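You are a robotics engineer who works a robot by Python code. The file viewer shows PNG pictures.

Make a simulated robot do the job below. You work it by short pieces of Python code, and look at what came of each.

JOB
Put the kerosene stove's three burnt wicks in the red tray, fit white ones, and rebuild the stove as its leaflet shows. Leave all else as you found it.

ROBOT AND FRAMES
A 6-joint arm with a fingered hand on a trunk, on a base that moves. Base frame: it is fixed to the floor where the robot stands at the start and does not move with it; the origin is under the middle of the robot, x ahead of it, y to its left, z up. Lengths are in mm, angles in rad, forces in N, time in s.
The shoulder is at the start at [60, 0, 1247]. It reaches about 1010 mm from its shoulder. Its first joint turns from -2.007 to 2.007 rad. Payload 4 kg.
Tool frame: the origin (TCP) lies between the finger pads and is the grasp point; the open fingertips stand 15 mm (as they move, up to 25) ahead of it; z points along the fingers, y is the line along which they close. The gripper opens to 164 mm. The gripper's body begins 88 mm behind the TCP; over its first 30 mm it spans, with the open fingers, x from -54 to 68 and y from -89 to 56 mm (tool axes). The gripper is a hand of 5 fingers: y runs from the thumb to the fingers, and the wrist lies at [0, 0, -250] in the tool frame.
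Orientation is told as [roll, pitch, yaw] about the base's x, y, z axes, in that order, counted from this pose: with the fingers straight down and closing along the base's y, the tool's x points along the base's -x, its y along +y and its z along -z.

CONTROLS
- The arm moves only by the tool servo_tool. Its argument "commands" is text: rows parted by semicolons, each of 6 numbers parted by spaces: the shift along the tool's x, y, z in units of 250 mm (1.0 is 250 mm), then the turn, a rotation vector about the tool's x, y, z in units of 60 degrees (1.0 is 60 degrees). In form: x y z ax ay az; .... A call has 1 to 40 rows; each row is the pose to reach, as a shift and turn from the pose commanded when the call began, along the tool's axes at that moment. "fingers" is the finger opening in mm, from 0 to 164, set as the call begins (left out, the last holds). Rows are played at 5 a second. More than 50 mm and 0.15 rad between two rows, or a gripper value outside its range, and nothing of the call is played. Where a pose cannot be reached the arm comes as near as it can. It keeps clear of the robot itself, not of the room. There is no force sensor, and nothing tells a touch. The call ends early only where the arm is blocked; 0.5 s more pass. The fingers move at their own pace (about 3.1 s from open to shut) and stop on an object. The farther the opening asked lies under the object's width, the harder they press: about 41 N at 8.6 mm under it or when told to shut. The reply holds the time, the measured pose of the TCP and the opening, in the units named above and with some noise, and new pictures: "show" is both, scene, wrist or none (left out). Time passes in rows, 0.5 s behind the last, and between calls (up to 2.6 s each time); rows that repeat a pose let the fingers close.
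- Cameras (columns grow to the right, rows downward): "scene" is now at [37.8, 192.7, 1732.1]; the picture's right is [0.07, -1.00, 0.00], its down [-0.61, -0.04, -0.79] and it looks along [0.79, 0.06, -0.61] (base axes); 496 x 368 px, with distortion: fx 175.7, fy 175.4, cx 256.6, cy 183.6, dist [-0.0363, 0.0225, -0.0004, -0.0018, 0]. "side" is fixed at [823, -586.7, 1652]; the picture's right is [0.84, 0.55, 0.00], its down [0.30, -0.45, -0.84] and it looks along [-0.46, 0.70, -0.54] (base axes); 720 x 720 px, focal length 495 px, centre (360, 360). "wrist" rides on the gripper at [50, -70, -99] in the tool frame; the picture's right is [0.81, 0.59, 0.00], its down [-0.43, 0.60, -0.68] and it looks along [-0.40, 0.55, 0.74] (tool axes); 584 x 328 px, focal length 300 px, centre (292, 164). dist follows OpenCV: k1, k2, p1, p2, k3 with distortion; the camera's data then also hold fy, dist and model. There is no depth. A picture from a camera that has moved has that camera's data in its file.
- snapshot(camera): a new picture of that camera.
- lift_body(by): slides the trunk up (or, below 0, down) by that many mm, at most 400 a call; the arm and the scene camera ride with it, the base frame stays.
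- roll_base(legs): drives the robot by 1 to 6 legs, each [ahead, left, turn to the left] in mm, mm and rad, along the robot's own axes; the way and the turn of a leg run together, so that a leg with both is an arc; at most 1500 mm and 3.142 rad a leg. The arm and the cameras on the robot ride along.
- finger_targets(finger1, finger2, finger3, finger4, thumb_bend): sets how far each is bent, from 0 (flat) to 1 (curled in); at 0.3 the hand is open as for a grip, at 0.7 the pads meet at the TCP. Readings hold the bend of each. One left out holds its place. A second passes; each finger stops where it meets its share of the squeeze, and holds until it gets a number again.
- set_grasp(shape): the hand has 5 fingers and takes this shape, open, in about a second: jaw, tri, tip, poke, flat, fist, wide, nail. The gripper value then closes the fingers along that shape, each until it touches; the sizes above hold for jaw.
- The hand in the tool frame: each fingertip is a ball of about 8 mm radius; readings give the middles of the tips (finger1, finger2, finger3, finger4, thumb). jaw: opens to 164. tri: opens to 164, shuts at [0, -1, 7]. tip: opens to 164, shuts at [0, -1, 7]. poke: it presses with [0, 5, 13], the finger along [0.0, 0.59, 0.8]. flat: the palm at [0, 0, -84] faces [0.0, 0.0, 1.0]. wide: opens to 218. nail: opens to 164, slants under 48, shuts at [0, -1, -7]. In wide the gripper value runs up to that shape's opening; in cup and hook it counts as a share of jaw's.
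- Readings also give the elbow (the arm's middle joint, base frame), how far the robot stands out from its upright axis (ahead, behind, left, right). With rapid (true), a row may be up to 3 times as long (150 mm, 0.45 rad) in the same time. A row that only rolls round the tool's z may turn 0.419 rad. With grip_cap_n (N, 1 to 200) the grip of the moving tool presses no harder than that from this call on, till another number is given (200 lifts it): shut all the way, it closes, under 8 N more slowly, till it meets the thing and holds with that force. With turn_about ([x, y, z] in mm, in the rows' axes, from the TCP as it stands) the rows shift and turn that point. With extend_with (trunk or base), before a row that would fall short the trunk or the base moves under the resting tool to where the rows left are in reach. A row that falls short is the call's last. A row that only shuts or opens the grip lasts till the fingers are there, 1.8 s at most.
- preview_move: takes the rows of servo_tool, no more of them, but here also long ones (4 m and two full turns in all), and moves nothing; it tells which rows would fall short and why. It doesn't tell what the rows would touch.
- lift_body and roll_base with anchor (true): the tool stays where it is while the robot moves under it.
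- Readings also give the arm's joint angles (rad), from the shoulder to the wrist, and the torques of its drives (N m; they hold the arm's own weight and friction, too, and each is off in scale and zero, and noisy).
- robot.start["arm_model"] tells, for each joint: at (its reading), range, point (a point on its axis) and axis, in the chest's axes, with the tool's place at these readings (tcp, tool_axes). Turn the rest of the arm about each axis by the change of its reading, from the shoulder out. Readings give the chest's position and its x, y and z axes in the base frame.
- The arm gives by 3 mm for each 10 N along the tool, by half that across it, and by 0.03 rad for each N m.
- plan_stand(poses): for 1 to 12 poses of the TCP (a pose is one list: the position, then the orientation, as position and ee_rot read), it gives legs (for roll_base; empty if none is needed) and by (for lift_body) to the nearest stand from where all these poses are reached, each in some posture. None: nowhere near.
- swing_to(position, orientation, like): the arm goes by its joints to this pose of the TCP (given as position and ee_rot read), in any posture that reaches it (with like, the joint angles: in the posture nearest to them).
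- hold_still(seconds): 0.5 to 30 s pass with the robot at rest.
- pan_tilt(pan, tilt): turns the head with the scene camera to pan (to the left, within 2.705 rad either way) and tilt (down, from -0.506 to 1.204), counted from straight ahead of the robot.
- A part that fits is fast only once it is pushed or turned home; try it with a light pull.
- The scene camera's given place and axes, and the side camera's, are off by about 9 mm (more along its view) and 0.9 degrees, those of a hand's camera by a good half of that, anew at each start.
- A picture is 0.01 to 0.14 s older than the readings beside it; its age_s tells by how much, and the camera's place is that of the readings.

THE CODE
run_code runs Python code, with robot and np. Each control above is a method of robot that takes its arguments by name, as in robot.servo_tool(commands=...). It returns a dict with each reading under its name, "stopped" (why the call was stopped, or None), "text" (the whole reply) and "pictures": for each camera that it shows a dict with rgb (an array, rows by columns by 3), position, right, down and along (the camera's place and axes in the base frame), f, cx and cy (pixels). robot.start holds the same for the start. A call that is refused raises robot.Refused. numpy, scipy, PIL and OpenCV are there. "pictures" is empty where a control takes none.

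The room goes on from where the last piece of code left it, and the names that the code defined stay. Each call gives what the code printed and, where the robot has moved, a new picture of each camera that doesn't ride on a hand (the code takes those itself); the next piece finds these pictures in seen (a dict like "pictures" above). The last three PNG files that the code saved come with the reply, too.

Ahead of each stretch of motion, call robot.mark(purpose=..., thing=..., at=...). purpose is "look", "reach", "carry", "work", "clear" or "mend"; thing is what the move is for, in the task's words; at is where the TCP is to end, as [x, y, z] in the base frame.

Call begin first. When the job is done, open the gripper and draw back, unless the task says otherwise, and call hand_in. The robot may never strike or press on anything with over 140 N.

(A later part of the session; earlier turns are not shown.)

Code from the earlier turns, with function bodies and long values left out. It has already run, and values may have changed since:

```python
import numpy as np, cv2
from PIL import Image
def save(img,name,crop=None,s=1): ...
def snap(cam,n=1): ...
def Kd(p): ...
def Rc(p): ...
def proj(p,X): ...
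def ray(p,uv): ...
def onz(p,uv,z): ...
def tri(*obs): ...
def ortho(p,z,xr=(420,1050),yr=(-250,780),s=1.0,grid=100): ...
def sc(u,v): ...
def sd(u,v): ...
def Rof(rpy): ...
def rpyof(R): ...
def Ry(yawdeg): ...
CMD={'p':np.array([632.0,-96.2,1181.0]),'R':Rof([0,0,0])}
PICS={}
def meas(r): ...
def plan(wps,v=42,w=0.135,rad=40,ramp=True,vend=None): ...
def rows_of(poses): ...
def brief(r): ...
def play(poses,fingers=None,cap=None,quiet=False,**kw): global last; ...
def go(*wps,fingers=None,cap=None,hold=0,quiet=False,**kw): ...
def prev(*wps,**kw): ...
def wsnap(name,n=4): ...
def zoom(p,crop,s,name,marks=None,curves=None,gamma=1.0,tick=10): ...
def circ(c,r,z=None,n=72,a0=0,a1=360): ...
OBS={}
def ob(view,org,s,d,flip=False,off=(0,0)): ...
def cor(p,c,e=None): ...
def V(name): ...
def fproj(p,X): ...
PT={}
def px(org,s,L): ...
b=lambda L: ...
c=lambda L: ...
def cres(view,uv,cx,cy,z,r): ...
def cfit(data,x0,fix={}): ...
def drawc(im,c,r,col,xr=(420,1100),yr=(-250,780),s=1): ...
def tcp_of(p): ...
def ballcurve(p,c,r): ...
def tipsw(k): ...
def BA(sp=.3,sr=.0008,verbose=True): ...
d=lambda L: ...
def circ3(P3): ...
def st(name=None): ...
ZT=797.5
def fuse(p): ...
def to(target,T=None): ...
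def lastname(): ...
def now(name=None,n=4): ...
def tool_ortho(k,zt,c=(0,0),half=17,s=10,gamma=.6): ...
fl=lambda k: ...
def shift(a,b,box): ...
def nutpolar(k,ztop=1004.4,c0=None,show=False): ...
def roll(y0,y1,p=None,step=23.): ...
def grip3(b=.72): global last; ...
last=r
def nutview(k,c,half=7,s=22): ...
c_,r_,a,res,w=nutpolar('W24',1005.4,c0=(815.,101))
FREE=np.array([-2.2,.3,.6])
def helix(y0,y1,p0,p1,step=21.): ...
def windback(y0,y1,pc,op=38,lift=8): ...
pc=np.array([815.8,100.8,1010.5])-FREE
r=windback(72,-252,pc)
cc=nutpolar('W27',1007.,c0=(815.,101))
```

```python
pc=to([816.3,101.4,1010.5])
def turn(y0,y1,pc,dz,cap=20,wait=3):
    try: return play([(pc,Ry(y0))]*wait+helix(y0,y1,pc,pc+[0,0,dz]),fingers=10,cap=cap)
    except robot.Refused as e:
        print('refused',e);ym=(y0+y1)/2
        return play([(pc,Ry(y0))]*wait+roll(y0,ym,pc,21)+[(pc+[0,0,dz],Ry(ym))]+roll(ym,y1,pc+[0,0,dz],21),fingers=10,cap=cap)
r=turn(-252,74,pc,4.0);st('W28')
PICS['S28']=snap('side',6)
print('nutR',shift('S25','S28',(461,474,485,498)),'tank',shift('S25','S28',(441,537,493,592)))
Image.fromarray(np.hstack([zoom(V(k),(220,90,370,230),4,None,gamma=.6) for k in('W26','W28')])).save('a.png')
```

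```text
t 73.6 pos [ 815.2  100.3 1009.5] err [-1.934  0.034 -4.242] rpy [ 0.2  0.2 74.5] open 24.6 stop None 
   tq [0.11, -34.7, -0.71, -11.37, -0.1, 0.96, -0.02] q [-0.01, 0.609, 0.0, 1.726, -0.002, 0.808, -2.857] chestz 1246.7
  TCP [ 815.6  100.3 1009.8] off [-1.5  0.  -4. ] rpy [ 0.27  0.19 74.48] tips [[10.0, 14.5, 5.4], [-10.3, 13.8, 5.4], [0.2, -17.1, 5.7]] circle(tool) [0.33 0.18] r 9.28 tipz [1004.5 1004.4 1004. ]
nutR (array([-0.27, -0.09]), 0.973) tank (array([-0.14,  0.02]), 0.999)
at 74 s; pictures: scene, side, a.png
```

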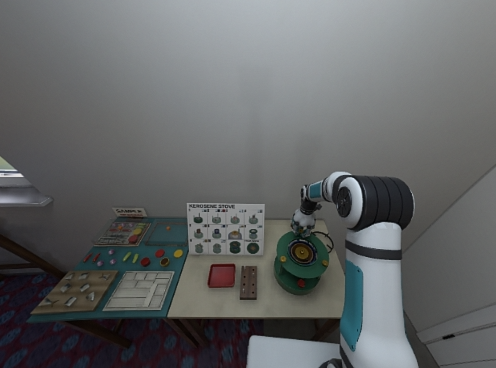

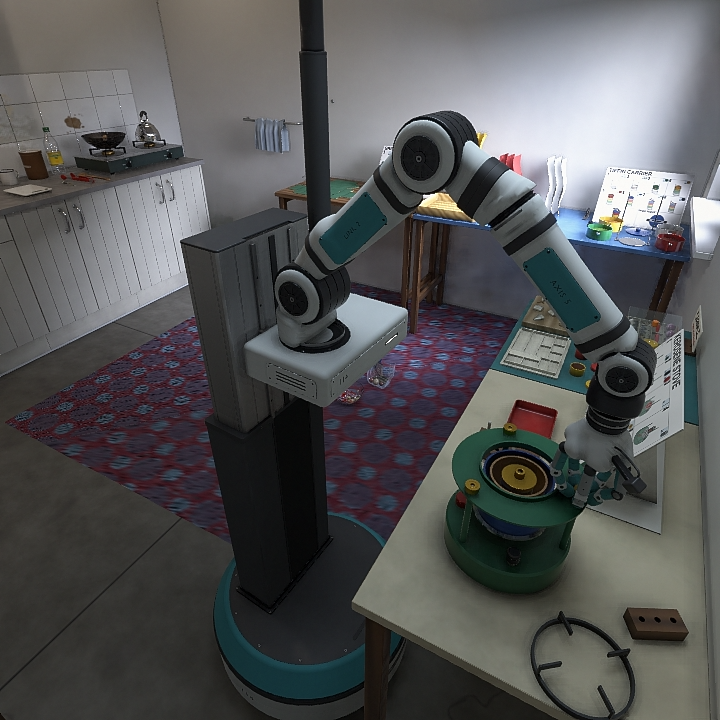

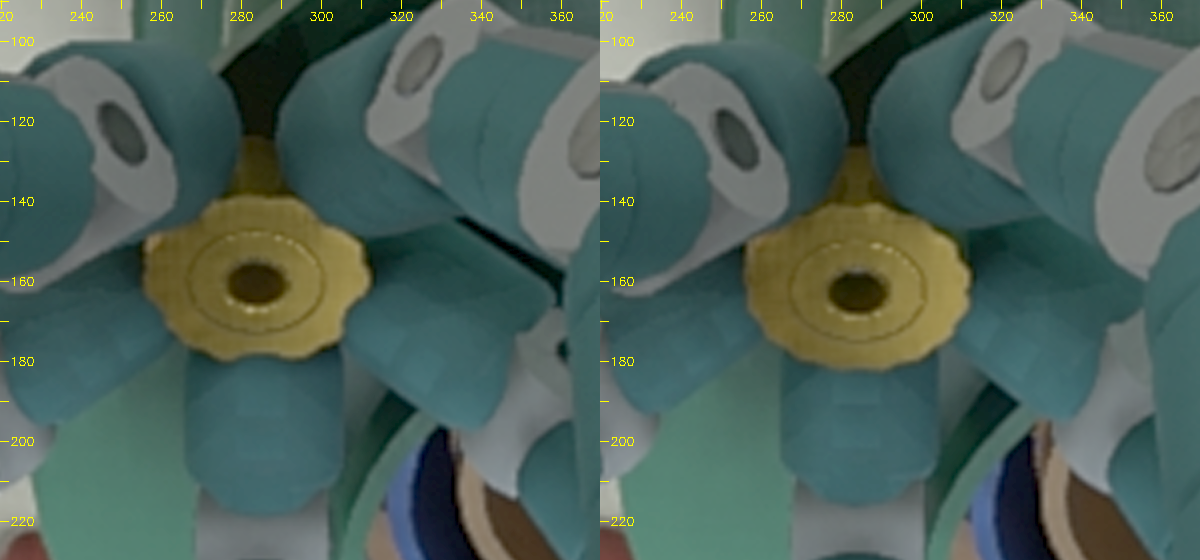

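```python
pc=np.array([816.3,101.2,1012.0])-np.array([-1.2,.8,.8])
r=windback(74,-252,pc);st('W29')
cc=nutpolar('W29',1008.5,c0=(815.,101));print(cc[:2])
PICS['S29']=snap('side',8)
Image.fromarray(np.hstack([zoom(V(k),(220,90,370,230),4,None,gamma=.6) for k in('W27','W29')])).save('a.png')
Image.fromarray(np.hstack([zoom(V(k),(565,475,600,510),13,None,gamma=.6) for k in('S23','S27','S29')])).save('c.png')
print(shift('S27','S29',(576,485,588,495)),shift('S23','S27',(577,486,586,494)),'nutR',shift('S25','S29',(461,474,485,498)))
```

```text
t 78.1 pos [ 815.9   99.9 1009.6] err [-1.6 -0.5 -1.6] rpy [  0.3  -0.1 107.9] open 37.9 stop None 
   tq [0.24, -28.26, -0.54, -9.95, 0.17, 0.03, 0.0] q [-0.01, 0.614, 0.0, 1.716, 0.0, 0.815, 2.838] chestz 1245.8
  TCP [ 816.8   99.6 1010.4] off [-0.7 -0.8 -0.8] rpy [  0.37  -0.11 107.95] tips [[16.5, 21.2, 5.4], [-16.8, 21.2, 4.9], [0.1, -27.2, 5.8]] circle(tool) [-0.15 -0.14] r 19.06 tipz [1005.1 1005.7 1004.5]
(array([ 818.414,   98.948, 1008.5  ]), np.float64(12.458318937643382))
(array([ 0.14, -0.34]), 0.934) (array([ 0.18, -0.13]), 0.656) nutR (array([-0.24, -0.07]), 0.974)
at 78 s; pictures: scene, side, a.png, c.png
```

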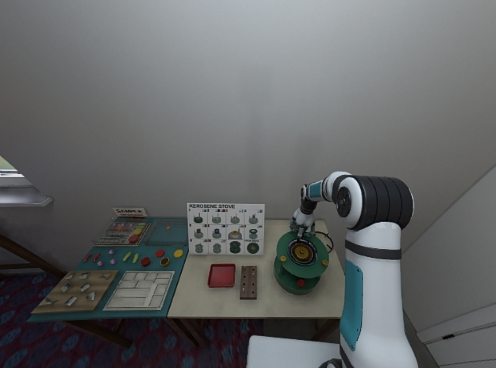

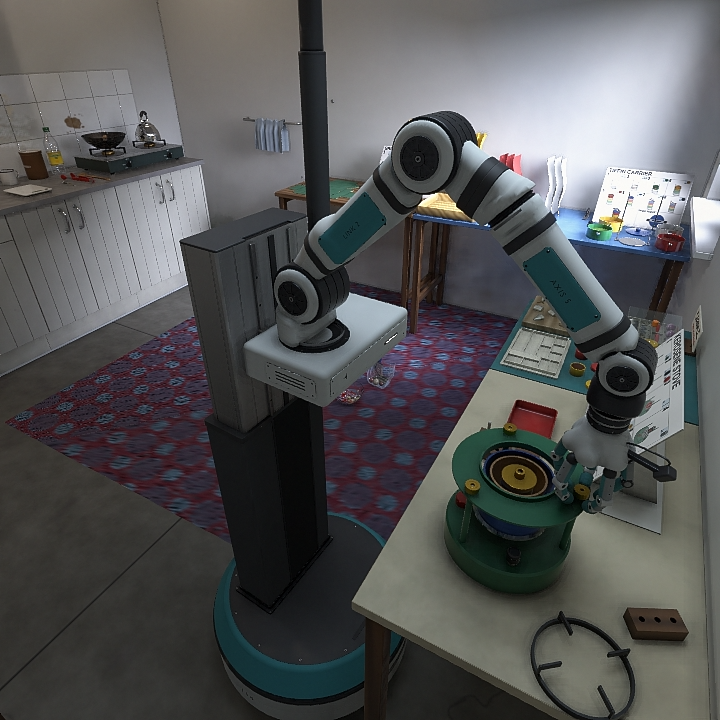

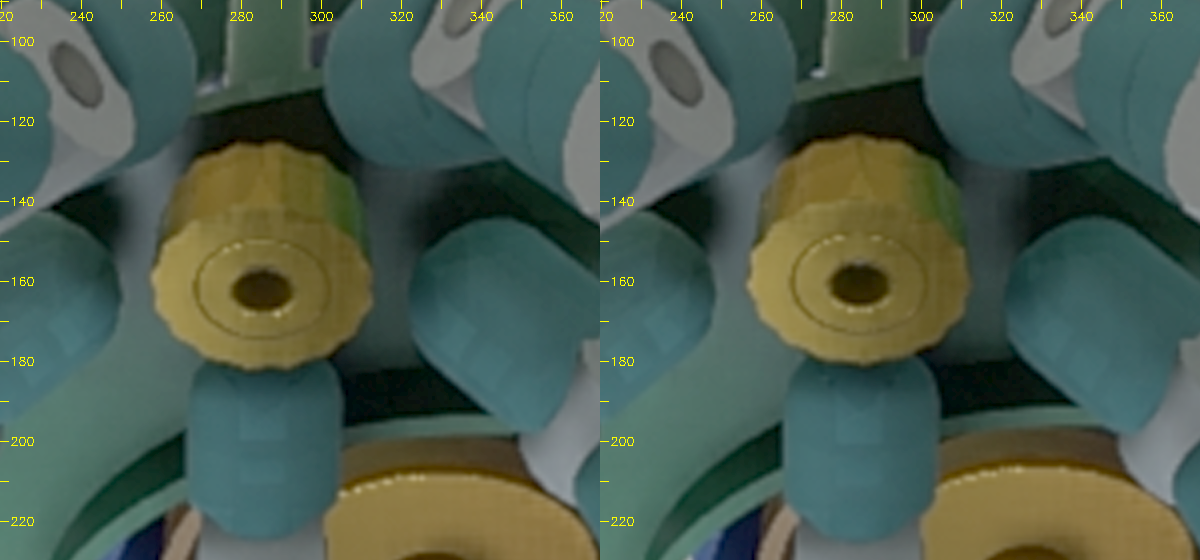

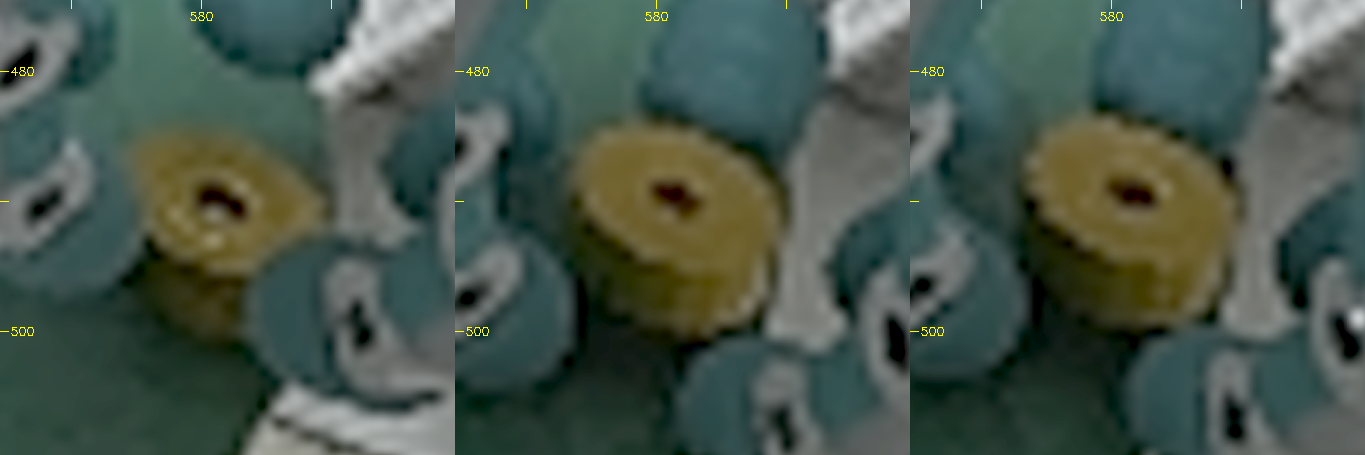

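```python
X=np.array([816,101,1007.]);print('side px per mm z',fproj(V('S'),X+[0,0,1])-fproj(V('S'),X),'wrist',fproj(V('W29'),X+[0,0,1])-fproj(V('W29'),X))
for a_,b_ in(('W27','W29'),('W19','W27'),('W24','W27'),('W19','W24')):
    out=[]
    for nm,box in(('nut',(266,148,304,177)),('spreader',(308,198,362,216)),('edge',(272,103,298,120)),('finger',(322,143,352,180))):
        try: out.append((nm,shift(a_,b_,box)))
        except Exception as e: out.append((nm,None))
    print(a_,b_,out)
for k,z in(('W19',1004.6),('W23',1005.4),('W24',1005.4),('W27',1007.),('W29',1007.)):
    c_,r_,a,res,w=nutpolar(k,z,c0=(829.,99) if k=='W19' else (816.,100));F_=(w*np.clip(res,-.6,.6)*np.exp(-16j*a)).mean()
    print(k,c_,round(r_,2),'phase',round((-np.degrees(np.angle(F_))/16)%22.5,1),'T',PICS[k]['T'])
Image.fromarray(np.vstack([np.hstack([zoom(V(k),(250,100,370,220),5,None,gamma=.5) for k in ks]) for ks in(('W19','W24'),('W27','W29'))])).save('a.png')
```

```text
side px per mm z [[ 0.145 -0.413]] wrist [[-0.055  1.48 ]]
W27 W29 [('nut', (array([-0.8 , -1.47]), 0.973)), ('spreader', (array([-1.21, -1.66]), 0.969)), ('edge', (array([-0.55, -2.61]), 0.947)), ('finger', (array([-0.71, -0.24]), 0.995))]
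W19 W27 [('nut', (array([0.24, 4.63]), 0.917)), ('spreader', (array([ 2.49, -0.87]), 0.781)), ('edge', (array([3.67, 2.2 ]), 0.931)), ('finger', (array([2.5 , 1.71]), 0.979))]
W24 W27 [('nut', (array([1.62, 2.09]), 0.926)), ('spreader', (array([-9.19, -2.02]), 0.353)), ('edge', (array([1.07, 2.21]), 0.739)), ('finger', (array([1.59, 2.12]), 0.504))]
W19 W24 [('nut', (array([-1.47,  2.52]), 0.951)), ('spreader', (array([-11.29,  -0.68]), 0.697)), ('edge', (array([2.05, 0.16]), 0.74)), ('finger', (array([-7.92,  5.88]), 0.882))]
W19 [ 829.414   99.109 1004.6  ] 12.75 phase 17.6 T [ 828.628   99.691 1009.843]
W23 [ 815.182  101.406 1005.4  ] 12.82 phase 10.0 T [ 814.808   99.417 1029.323]
W24 [ 816.525  101.267 1005.4  ] 12.73 phase 10.2 T [ 815.005  101.378 1008.383]
W27 [ 816.34   101.403 1007.   ] 12.69 phase 17.7 T [ 817.166  101.634 1010.658]
W29 [ 817.145   99.413 1007.   ] 12.65 phase 6.0 T [ 816.768   99.642 1010.429]
at 78 s; pictures: a.png
```

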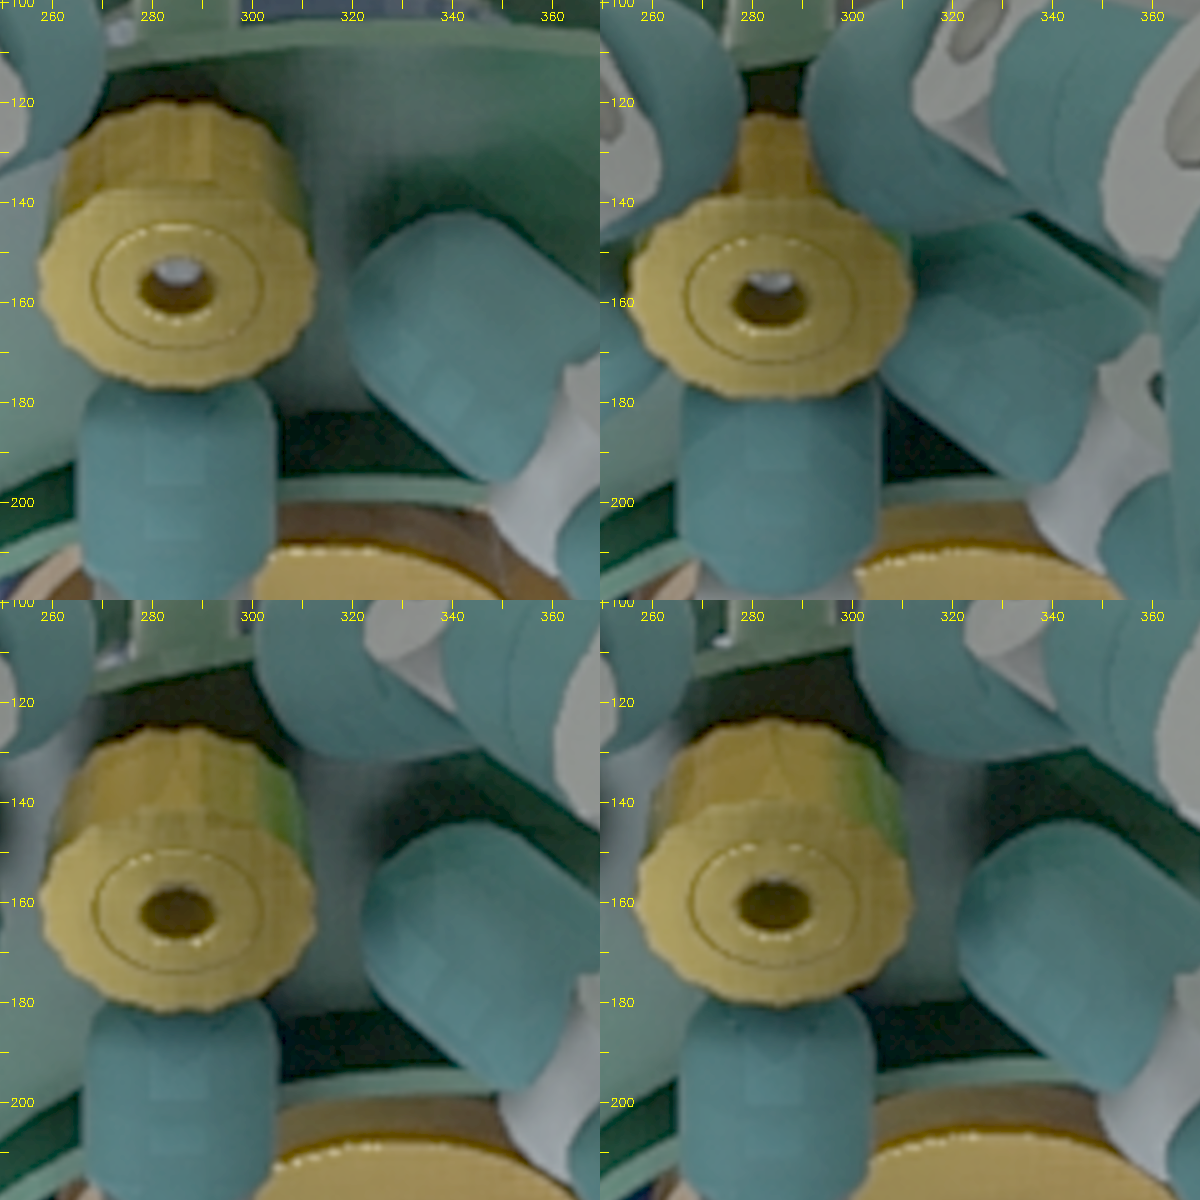

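```python
def tq(): return np.array(last['joint torques'])
def pullest(tq0,off0):
    T=PICS[lastname()]['T'];dq=tq()-tq0;q=last['joint angles']
    sh=np.array([261.,95,1246.5]);el=np.array(last['elbow']);rad=lambda p:np.hypot(*(p[:2]-sh[:2]))
    A=np.array([[-(rad(T)-0)/1e3,(sh[2]-T[2])/1e3],[-(rad(T)-rad(el))/1e3,(el[2]-T[2])/1e3],[0,.25]]);W_=np.array([1,1.4,6])
    F=np.linalg.lstsq(A*W_[:,None],dq[[1,3,5]]*W_,rcond=None)[0]
    return F[0],off0[2]-(T-CMD['p'])[2]
SN=[30]
def nm():
    SN[0]+=1;return 'W%d'%SN[0]
def strokes(xy,ztop,n,y0=-252,y1=74,first_wind=False,dz=2.0):
    xy=np.array(xy,float)
    for i in range(n):
        if i>0 or first_wind:
            pc=np.r_[xy,ztop+3.5]-FREE
            play_=windback(y1,y0,pc);k=nm();now(k)
            c_,r_,a,res,w=nutpolar(k,ztop,c0=xy);PICS['S'+k[1:]]=snap('side',4)
            print('  released',k,'nut',c_.round(1),'r %.2f'%r_,'T',PICS[k]['T'].round(1))
        T=PICS[lastname()]['T'];off0=T-CMD['p'];tq0=tq();FREE[:]=.6*FREE+.4*off0
        pc=np.r_[xy,ztop+3.5]-FREE
        turn(y0,y1,pc,dz);k=nm();now(k);F,d_=pullest(tq0,FREE);ztop+=.9
        print('stroke',i,k,'pull N %.1f  give mm %.1f'%(F,d_),'T',PICS[k]['T'].round(1),'ztop',round(ztop,1))
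        if F/2.2+d_<2.4: print('seems free');break
    return ztop
_b=brief;brief=lambda r:None
FREE=np.array([-1.3,.3,.4])
ztop=strokes((816.4,100.6),1007.5,2)
Image.fromarray(np.hstack([zoom(V('W%d'%k),(230,100,340,220),4,None,gamma=.6) for k in range(31,SN[0]+1)])).save('a.png')
print(shift('S29','S32',(576,485,588,495)),'nutR',shift('S25','S32',(461,474,485,498)))
```

```text
stroke 0 W31 pull N 15.2  give mm 2.4 T [ 815.7  101.  1010.6] ztop 1008.4
  released W32 nut [ 815.8  100.3 1008.4] r 12.70 T [ 815.4  100.6 1012.6]
stroke 1 W33 pull N 0.6  give mm 0.3 T [ 815.5  100.4 1013.6] ztop 1009.3
seems free
(array([ 0.37, -0.33]), 0.915) nutR (array([-0.22, -0.1 ]), 0.974)
at 93 s; pictures: scene, side, a.png
```

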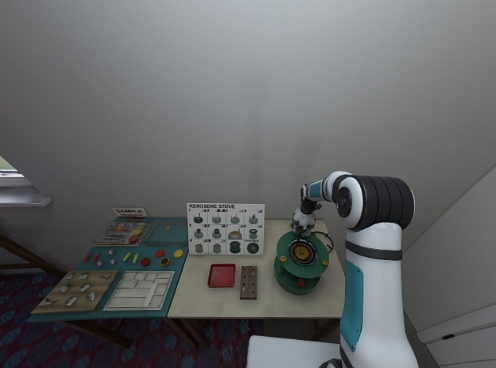

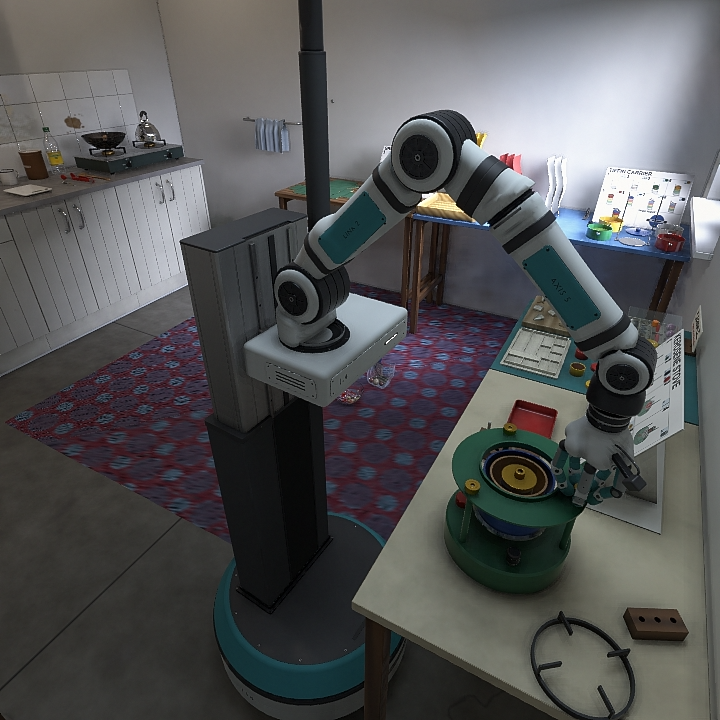

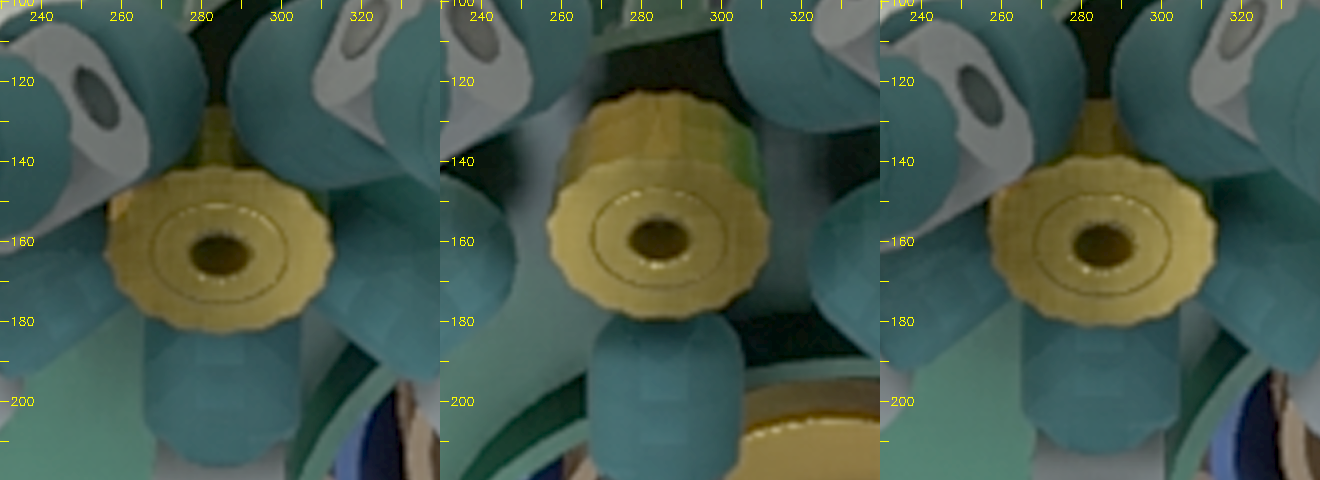

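```python
brief=_b
robot.mark(purpose='carry',thing='back nut',at=[620,-103,813])
G_nutB=dict(T=PICS['W33']['T'].copy())
r=go(CMD['p']+[0,0,14],v=5);st('W34');PICS['S34']=snap('side',8)
def nutside(k,name,z=1004.7):
    uv0=OBS[name]['S'];b=(int(uv0[0])-9,int(uv0[1])-7,int(uv0[0])+10,int(uv0[1])+9)
    A=cv2.cvtColor(PICS['S']['rgb'],cv2.COLOR_RGB2LAB)[...,2].astype(np.float32);B=cv2.cvtColor(PICS[k]['rgb'],cv2.COLOR_RGB2LAB)[...,2].astype(np.float32)
    tpl=A[b[1]:b[3],b[0]:b[2]];sub=B[b[1]-25:b[3]+25,b[0]-25:b[2]+25];m=cv2.matchTemplate(sub,tpl,cv2.TM_CCOEFF_NORMED);j,i=np.unravel_index(m.argmax(),m.shape)
    M=np.float32([[1,0,b[0]-25+i],[0,1,b[1]-25+j]]);cc,M=cv2.findTransformECC(tpl,B,M,cv2.MOTION_TRANSLATION,(3,100,1e-6),None,3)
    d=M[:,2]-b[:2];z=PT[name][2];return PT[name]+onz(V('S'),uv0+d,z)-onz(V('S'),uv0,z),cc
NR,_=nutside('S34','nutR');NL,_2=nutside('S34','nutL');print(NR,_,NL,_2)
NB=np.array([815.8,100.4,1004.4]);ctr=(NR+NL+NB)/3;print('ctr',ctr,np.linalg.norm(NR-NL),np.linalg.norm(NR-NB),np.linalg.norm(NB-NL))
print('table corner',onz(V('S'),OBS['tcR']['S'],ZT))
im=ortho(V('S34'),ZT,xr=(420,1100),yr=(-250,400),s=1.4)
for c_,r_ in[(ctr,114),((588,-103),121),((588,-103),68)]: drawc(im,c_,r_,(255,0,255),yr=(-250,400),s=1.4)
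save(im,'b.png')
zoom(V('W34'),(200,70,370,230),5,'a.png',gamma=.6)
```

```text
t 94.2 pos [ 815.9  100.5 1027.6] err [-1.976 -0.239 -0.101] rpy [ 0.3  0.4 73.8] open 18.4 stop None 
   tq [0.31, -30.19, -0.44, -10.83, 0.1, -0.11, 0.05] q [-0.012, 0.585, 0.0, 1.716, -0.005, 0.845, -2.843] chestz 1246.2
  TCP [ 816.2  100.  1028.1] off [-1.7 -0.8  0.4] rpy [ 0.25  0.33 73.83] tips [[10.9, 14.4, 7.1], [-10.5, 12.6, 5.4], [0.4, -17.8, 6.9]] circle(tool) [ 1.36 -0.3 ] r 9.52 tipz [1021.1 1022.7 1021.1]
[ 656.389   12.734 1004.998] 0.9951677347780712 [ 660.801  192.86  1004.721] 0.9291463547553309
ctr [ 710.997  101.998 1004.706] 180.1796944853418 181.92704779614033 180.4818937172109
table corner [ 528.899 -171.413  797.5  ]
at 94 s; pictures: scene, side, b.png, a.png
```

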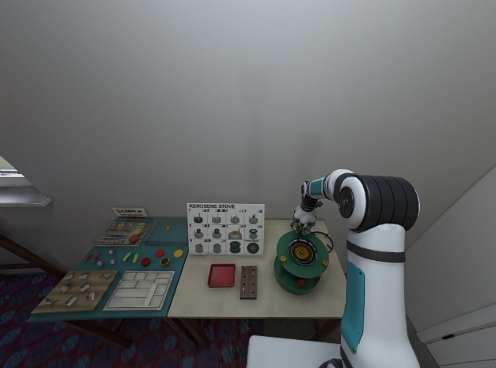

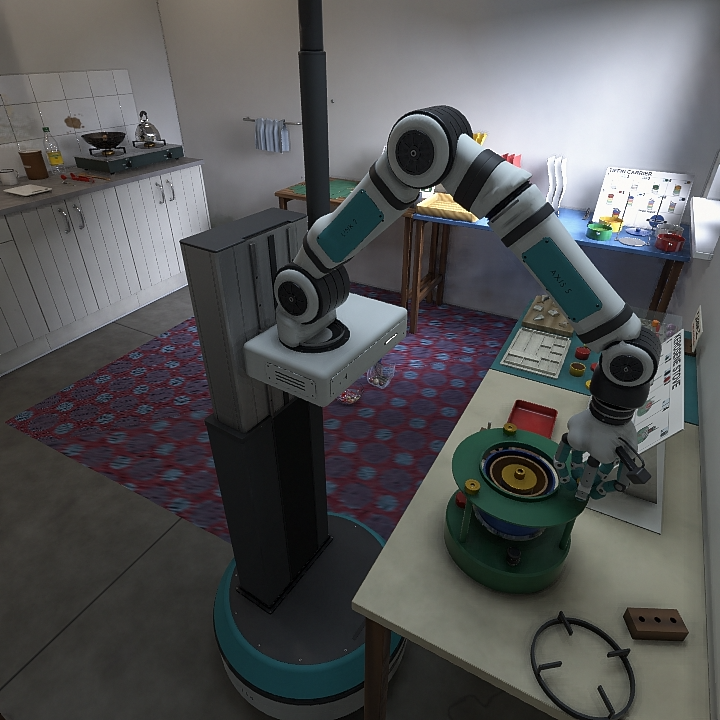

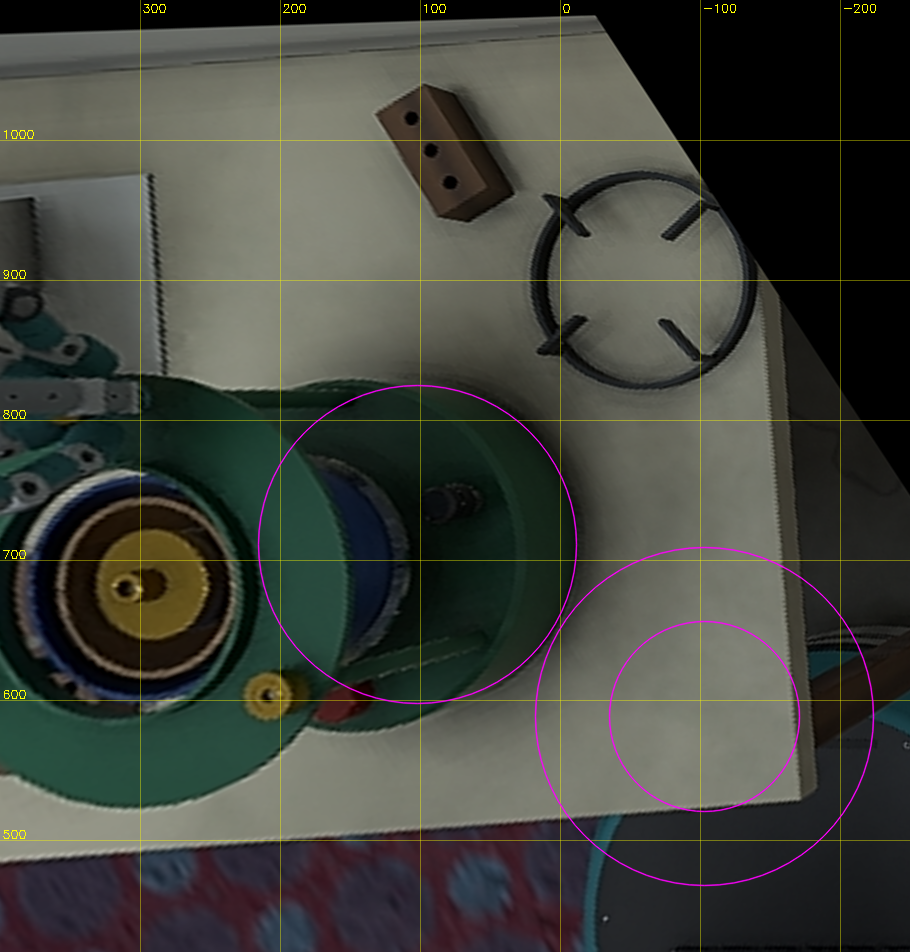

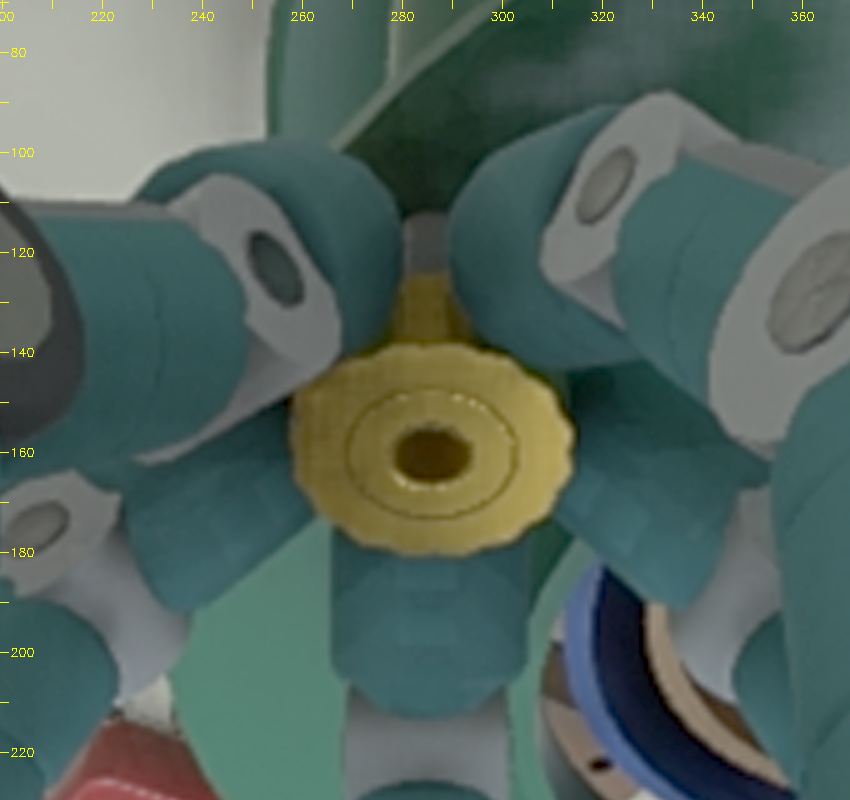

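```python
k='W34';T=PICS[k]['T']
for z in(1023,1024,1025):
    c_,r_,*_=nutpolar(k,z,c0=T[:2]);print(z,(c_-T).round(2),round(r_,2))
p=V('W32');c_=nutpolar('W32',1008.4,c0=(816.,100.))[0];dr=p['position']-c_;dr[2]=0;dr/=np.linalg.norm(dr)
print([(h,fproj(p,c_+dr*12.7-[0,0,h])[0].round(1)) for h in(0,11,12,13,14)])
r=go(([812,85,1050],70),([770,-115,1035],5),([771.5,-115,816],-10),rad=[15,50],v=42);st('W35')
zoom(V('W35'),(200,70,370,230),5,'a.png',gamma=.6)
```

```text
1023 [-1.17  0.28 -5.11] 13.19
1024 [-0.64 -0.43 -4.11] 13.06
1025 [-0.1  -1.15 -3.11] 12.94
[(0, array([285.1, 137.7])), (11, array([285.6, 122.9])), (12, array([285.6, 121.6])), (13, array([285.6, 120.4])), (14, array([285.7, 119.1]))]
t 98.6 pos [ 768.8 -114.6  815.6] err [-2.7  0.4 -0.4] rpy [-0.1 -0.1 -9.9] open 18.5 stop None 
   tq [0.0, -34.2, -0.34, -7.14, 0.01, -0.17, 0.06] q [0.389, 1.004, 0.0, 1.637, -0.002, 0.497, -1.787] chestz 1246.7
  TCP [ 769.2 -114.7  815.5] off [-2.3  0.3 -0.5] rpy [-0.06 -0.07 -9.92] tips [[10.9, 14.4, 7.1], [-9.9, 14.1, 5.9], [0.4, -17.8, 6.9]] circle(tool) [ 0.71 -0.09] r 9.71 tipz [808.4 809.6 808.6]
at 99 s; pictures: scene, side, a.png
```

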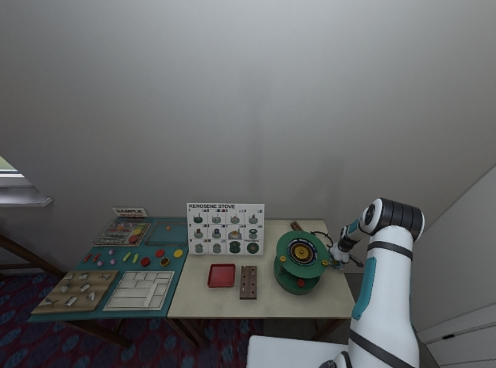

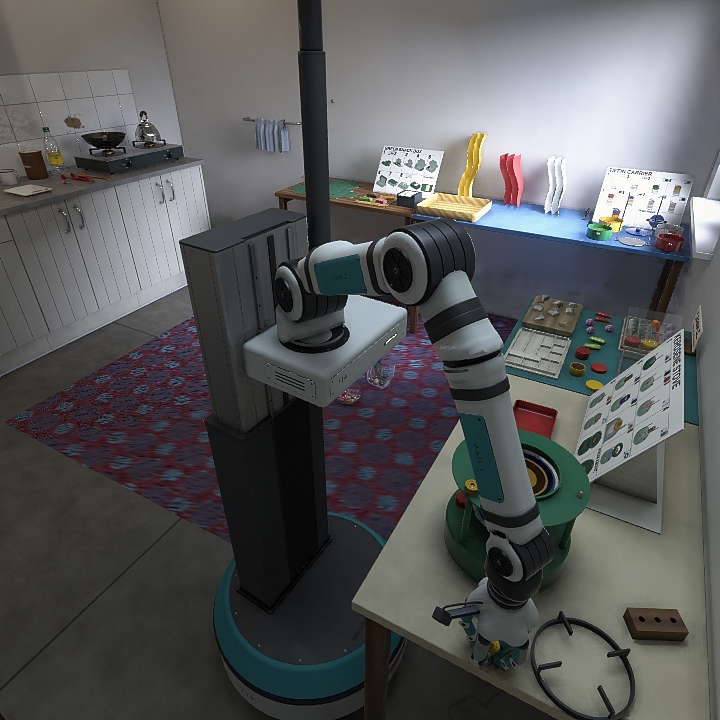

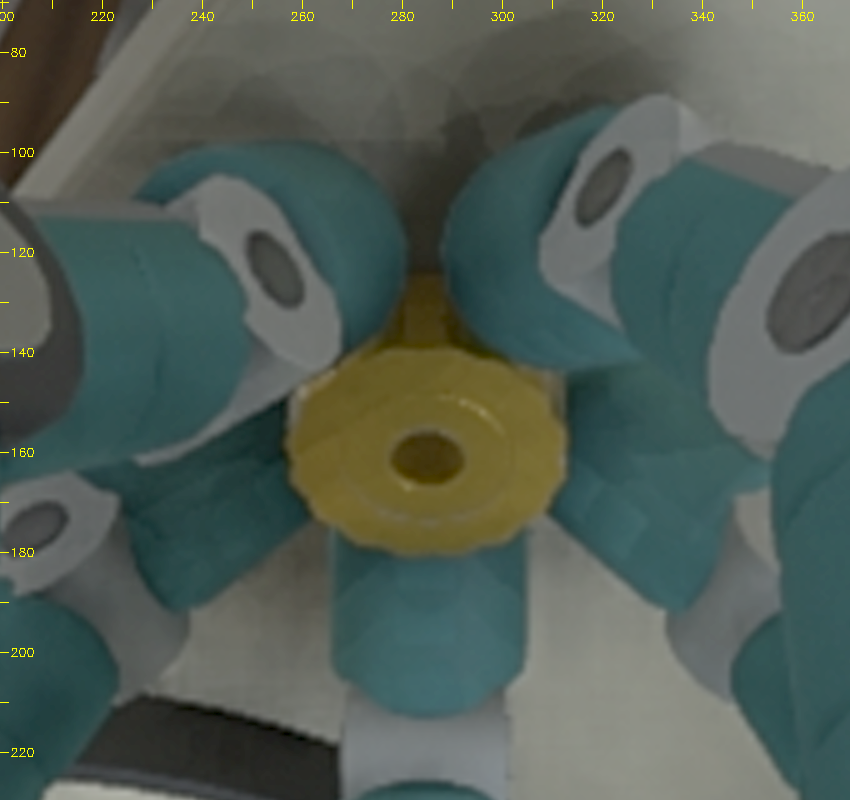

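```python
r=go(CMD['p']+[0,0,-2.6],v=3,quiet=True);now('W36');PARK={'B':PICS['W36']['T'].copy()};print(PARK)
robot.mark(purpose='reach',thing='right nut',at=[656,12,1008])
p0=CMD['p'].copy();R_=CMD['R'].copy()
def chain(*segs):
    sv=(CMD['p'].copy(),CMD['R'].copy());out=[]
    for s_ in segs:
        ps=s_ if isinstance(s_,list) else s_()
        out+=ps;CMD['p'],CMD['R']=ps[-1][0].copy(),ps[-1][1].copy()
    CMD['p'],CMD['R']=sv;return out
tg=np.array([656.2,11.8,1028])-FREE
ps=chain([(p0,R_)]*2,lambda:plan([(p0+[0,0,25],-10),([765,-110,1050],-75),([690,-25,1052],-200),(tg,-252)],w=.38,rad=[10,50,30]))
try: r=play(ps,fingers=38)
except robot.Refused as e: print(e)
st('W37');c_,r_,*_=nutpolar('W37',1004.8,c0=(656.,12));print(c_,r_)
zoom(V('W37'),(200,60,380,230),5,'a.png',gamma=.6,curves=[circ(c_,12.6)])
```

```text
{'B': array([ 769.492, -114.539,  815.11 ])}
row 4 steps farther than a row can; nothing moved
  TCP [ 769.5 -114.5  815.1] off [-2.   0.5  1.7] rpy [ 0.04 -0.02 -9.84] tips [[10.9, 14.4, 7.1], [-9.9, 13.2, 6.1], [0.4, -17.8, 6.9]] circle(tool) [ 1.31 -0.29] r 9.54 tipz [808.  809.  808.2]
[ 656.    12.  1004.8] 6.000000000000003
at 99 s; pictures: scene, side, a.png
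```

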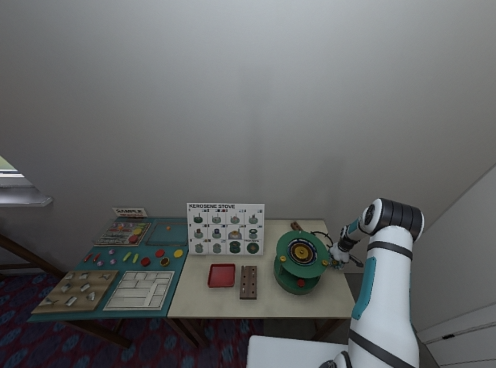

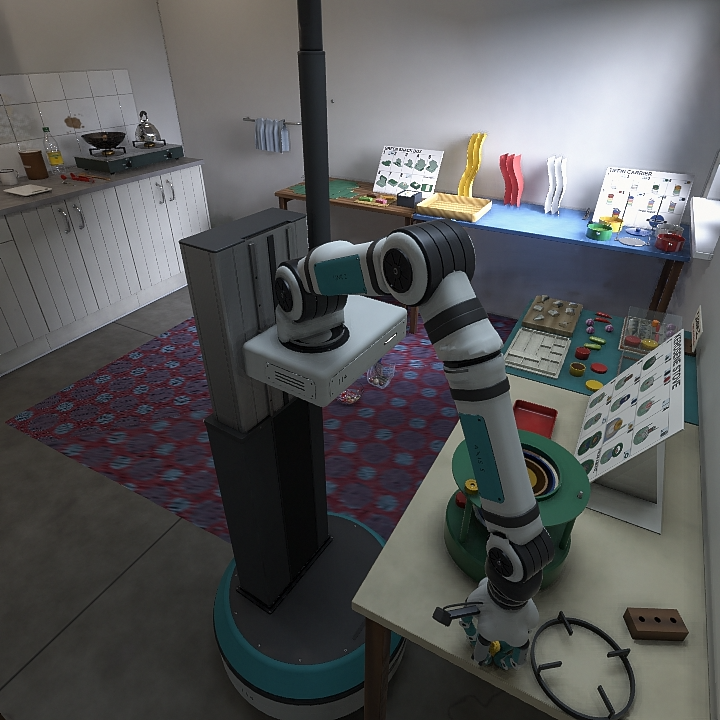

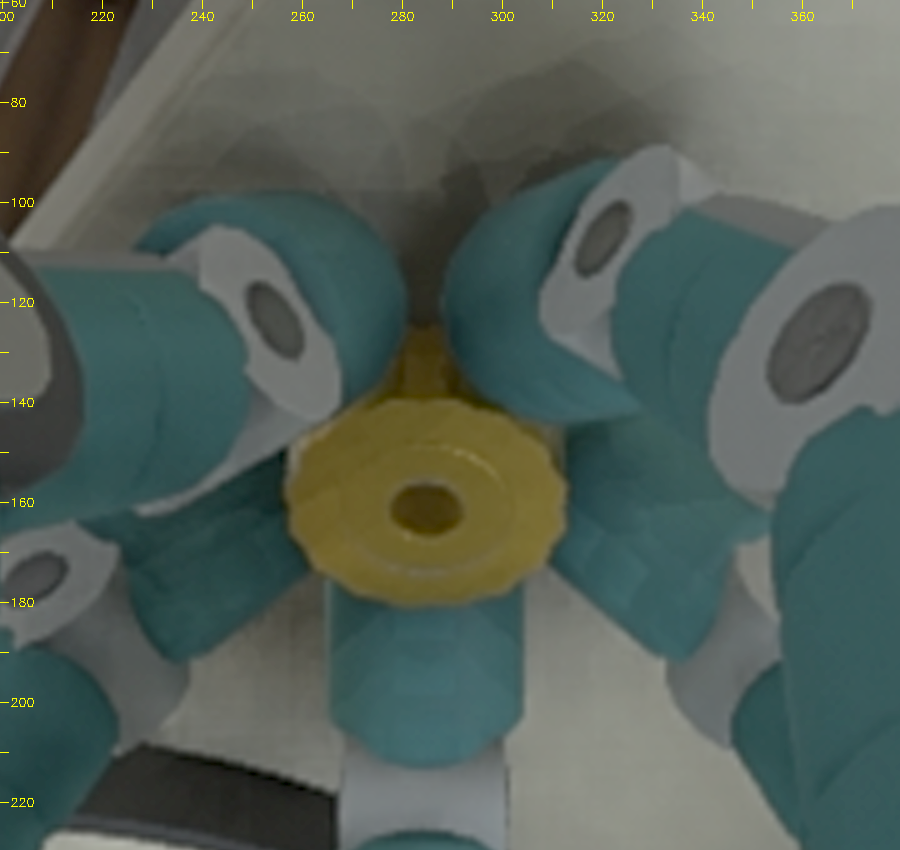

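```python
ZT=799.5
ps=chain([(p0+[0,0,1.5],R_)]*2,lambda:plan([(p0+[0,0,25],-10),([765,-110,1050],-55),([690,-25,1052],-85),(tg,-110)],w=.14,rad=[10,50,30]),lambda:roll(-110,-252,tg))
print(len(ps));r=play(ps,fingers=38)
st('W37');c_,r_,*_=nutpolar('W37',1004.8,c0=(656.,12));print(c_,r_)
zoom(V('W37'),(200,60,380,230),5,'a.png',gamma=.6,curves=[circ(c_,12.6)])
```

```text
25
t 105.4 pos [ 656.4   11.4 1028.1] err [-1.276 -0.539  0.299] rpy [  0.1  -0.2 108.1] open 39.5 stop None 
   tq [0.27, -19.89, -0.43, -8.99, 0.2, -0.21, 0.03] q [0.206, 0.262, 0.0, 2.236, 0.002, 0.646, 2.62] chestz 1246.8
  TCP [ 655.7   11.7 1027.6] off [-2.  -0.2 -0.2] rpy [  0.13  -0.14 108.01] tips [[15.8, 21.3, 6.4], [-16.6, 21.6, 6.2], [0.3, -26.6, 7.9]] circle(tool) [-0.6   0.15] r 18.76 tipz [1021.2 1021.5 1019.7]
[ 656.769   12.631 1004.8  ] 12.819039543218091
at 105 s; pictures: scene, side, a.png
```

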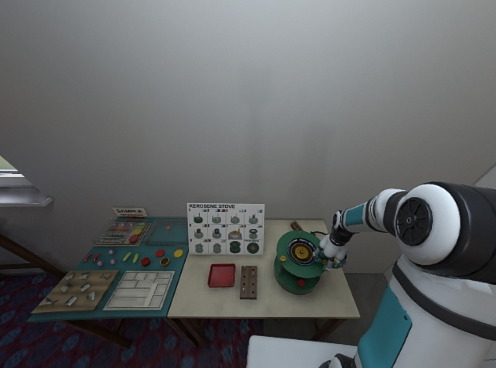

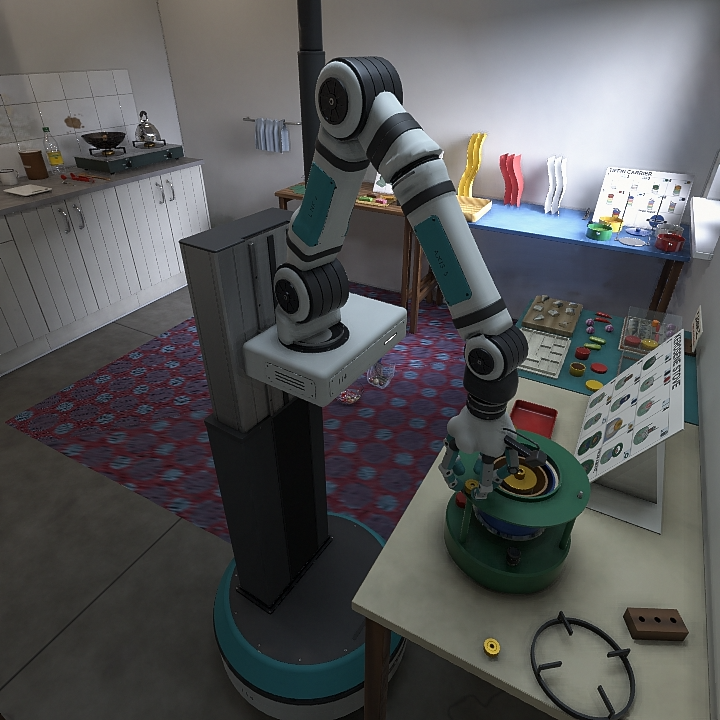

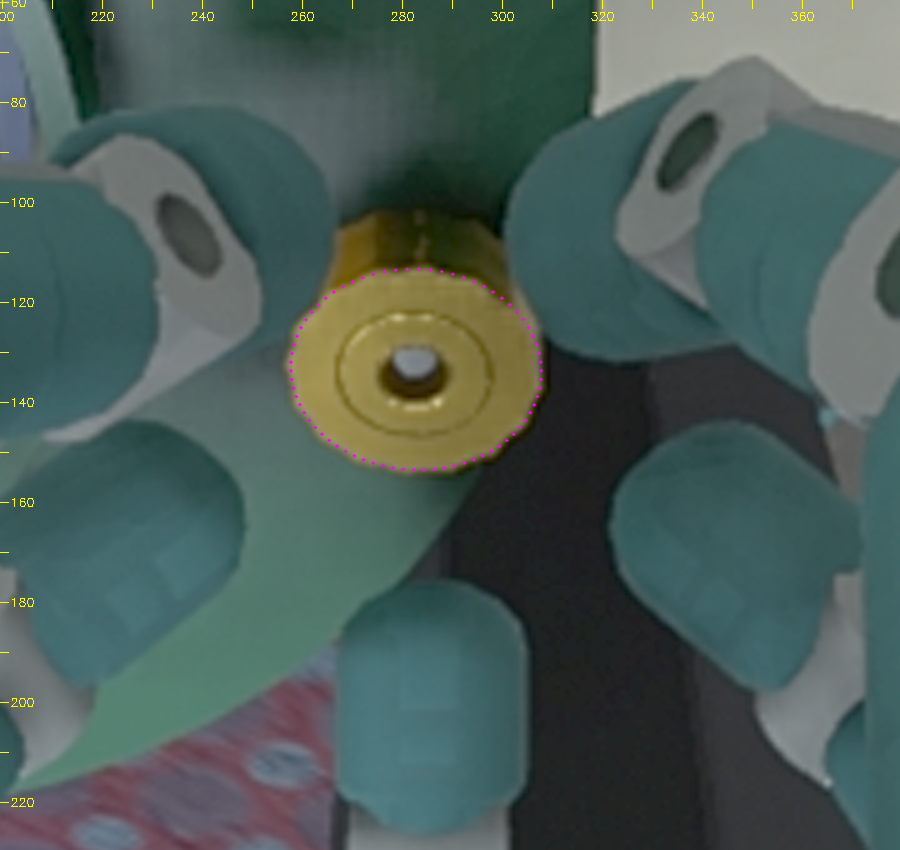

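```python
def unscrew(xy,ztop,y0,y1,i0=0,i1=5,ystart=None):
    xy=np.array(xy,float)
    for i in range(i0,i1):
        ys=y0
        if i>0:
            windback(y1,y0,np.r_[xy,ztop+3.5]-FREE,op=37);k=nm();now(k)
            c_,r_,*_=nutpolar(k,ztop,c0=xy);print('  released',k,'nut',c_.round(1),'r %.2f'%r_,'T',PICS[k]['T'].round(1))
            if np.linalg.norm(c_[:2]-xy)>3 or not 12<r_<13.5: print('CHECK');return ztop,False
            xy=.65*xy+.35*c_[:2]
        elif ystart is not None: ys=ystart
        T=PICS[lastname()]['T'];off0=T-CMD['p'];tq0=tq();FREE[:]=.6*FREE+.4*off0
        turn(ys,y1,np.r_[xy,ztop+3.5]-FREE,.5 if i<3 else 2.0);k=nm();now(k);F,d_=pullest(tq0,FREE);ztop+=.88
        print('stroke',i,k,'pull N %.1f  give mm %.1f'%(F,d_),'T',PICS[k]['T'].round(1),'ztop',round(ztop,1),'open',last['opening'],last['stopped'])
        if last['stopped']: return ztop,False
        if i>=3 and F/2.2+d_<2.4: print('seems free');return ztop,True
    return ztop,False
SN[0]=37;FREE=np.array([-1.7,0.,.2])
robot.mark(purpose='work',thing='right nut',at=[657,12.5,1008])
r=go(to([656.7,12.6,1008.4]),v=12,fingers=35);now(nm());print(nutpolar(lastname(),1004.8,c0=(656.,12))[:2],PICS[lastname()]['T'])
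brief=lambda r:None
ztop,free=unscrew((656.7,12.6),1004.8,-264,64,0,2,ystart=-252)
brief=_b;brief(last)
PICS['Sx']=snap('side',4);print('tank',shift('S34','Sx',(520,560,570,595)))
Image.fromarray(np.hstack([zoom(V('W%d'%k),(230,100,340,220),3,None,gamma=.6) for k in range(38,SN[0]+1)])).save('a.png')
```

```text
t 106.5 pos [ 658.7   12.5 1008.8] err [ 0.037 -0.295  0.222] rpy [  0.1  -0.2 108.1] open 34.9 stop None 
   tq [0.14, -19.71, -0.35, -7.8, 0.25, -0.16, 0.0] q [0.204, 0.307, 0.0, 2.236, 0.002, 0.6, 2.621] chestz 1246.8
(array([ 657.127,   12.616, 1004.8  ]), np.float64(12.886090081827101)) [ 657.693   12.397 1009.621]
stroke 0 W39 pull N -0.6  give mm -0.2 T [ 657.9   13.2 1009. ] ztop 1005.7 open 21.2 None
  released W40 nut [ 656.4   12.8 1005.7] r 12.64 T [ 655.2   12.2 1009.4]
stroke 1 W41 pull N 1.8  give mm 0.4 T [ 655.1   13.5 1009.3] ztop 1006.6 open 21.2 None
t 120.9 pos [ 654.7   13.7 1008.8] err [-3.9    0.708 -0.258] rpy [ 0.2  0.2 64.1] open 21.2 stop None 
   tq [0.24, -19.8, -0.31, -7.15, -0.17, -0.13, 0.02] q [0.199, 0.304, 0.0, 2.236, -0.007, 0.604, -2.883] chestz 1246.8
tank (array([-0.05, -0.14]), 0.991)
at 121 s; pictures: scene, side, a.png
```

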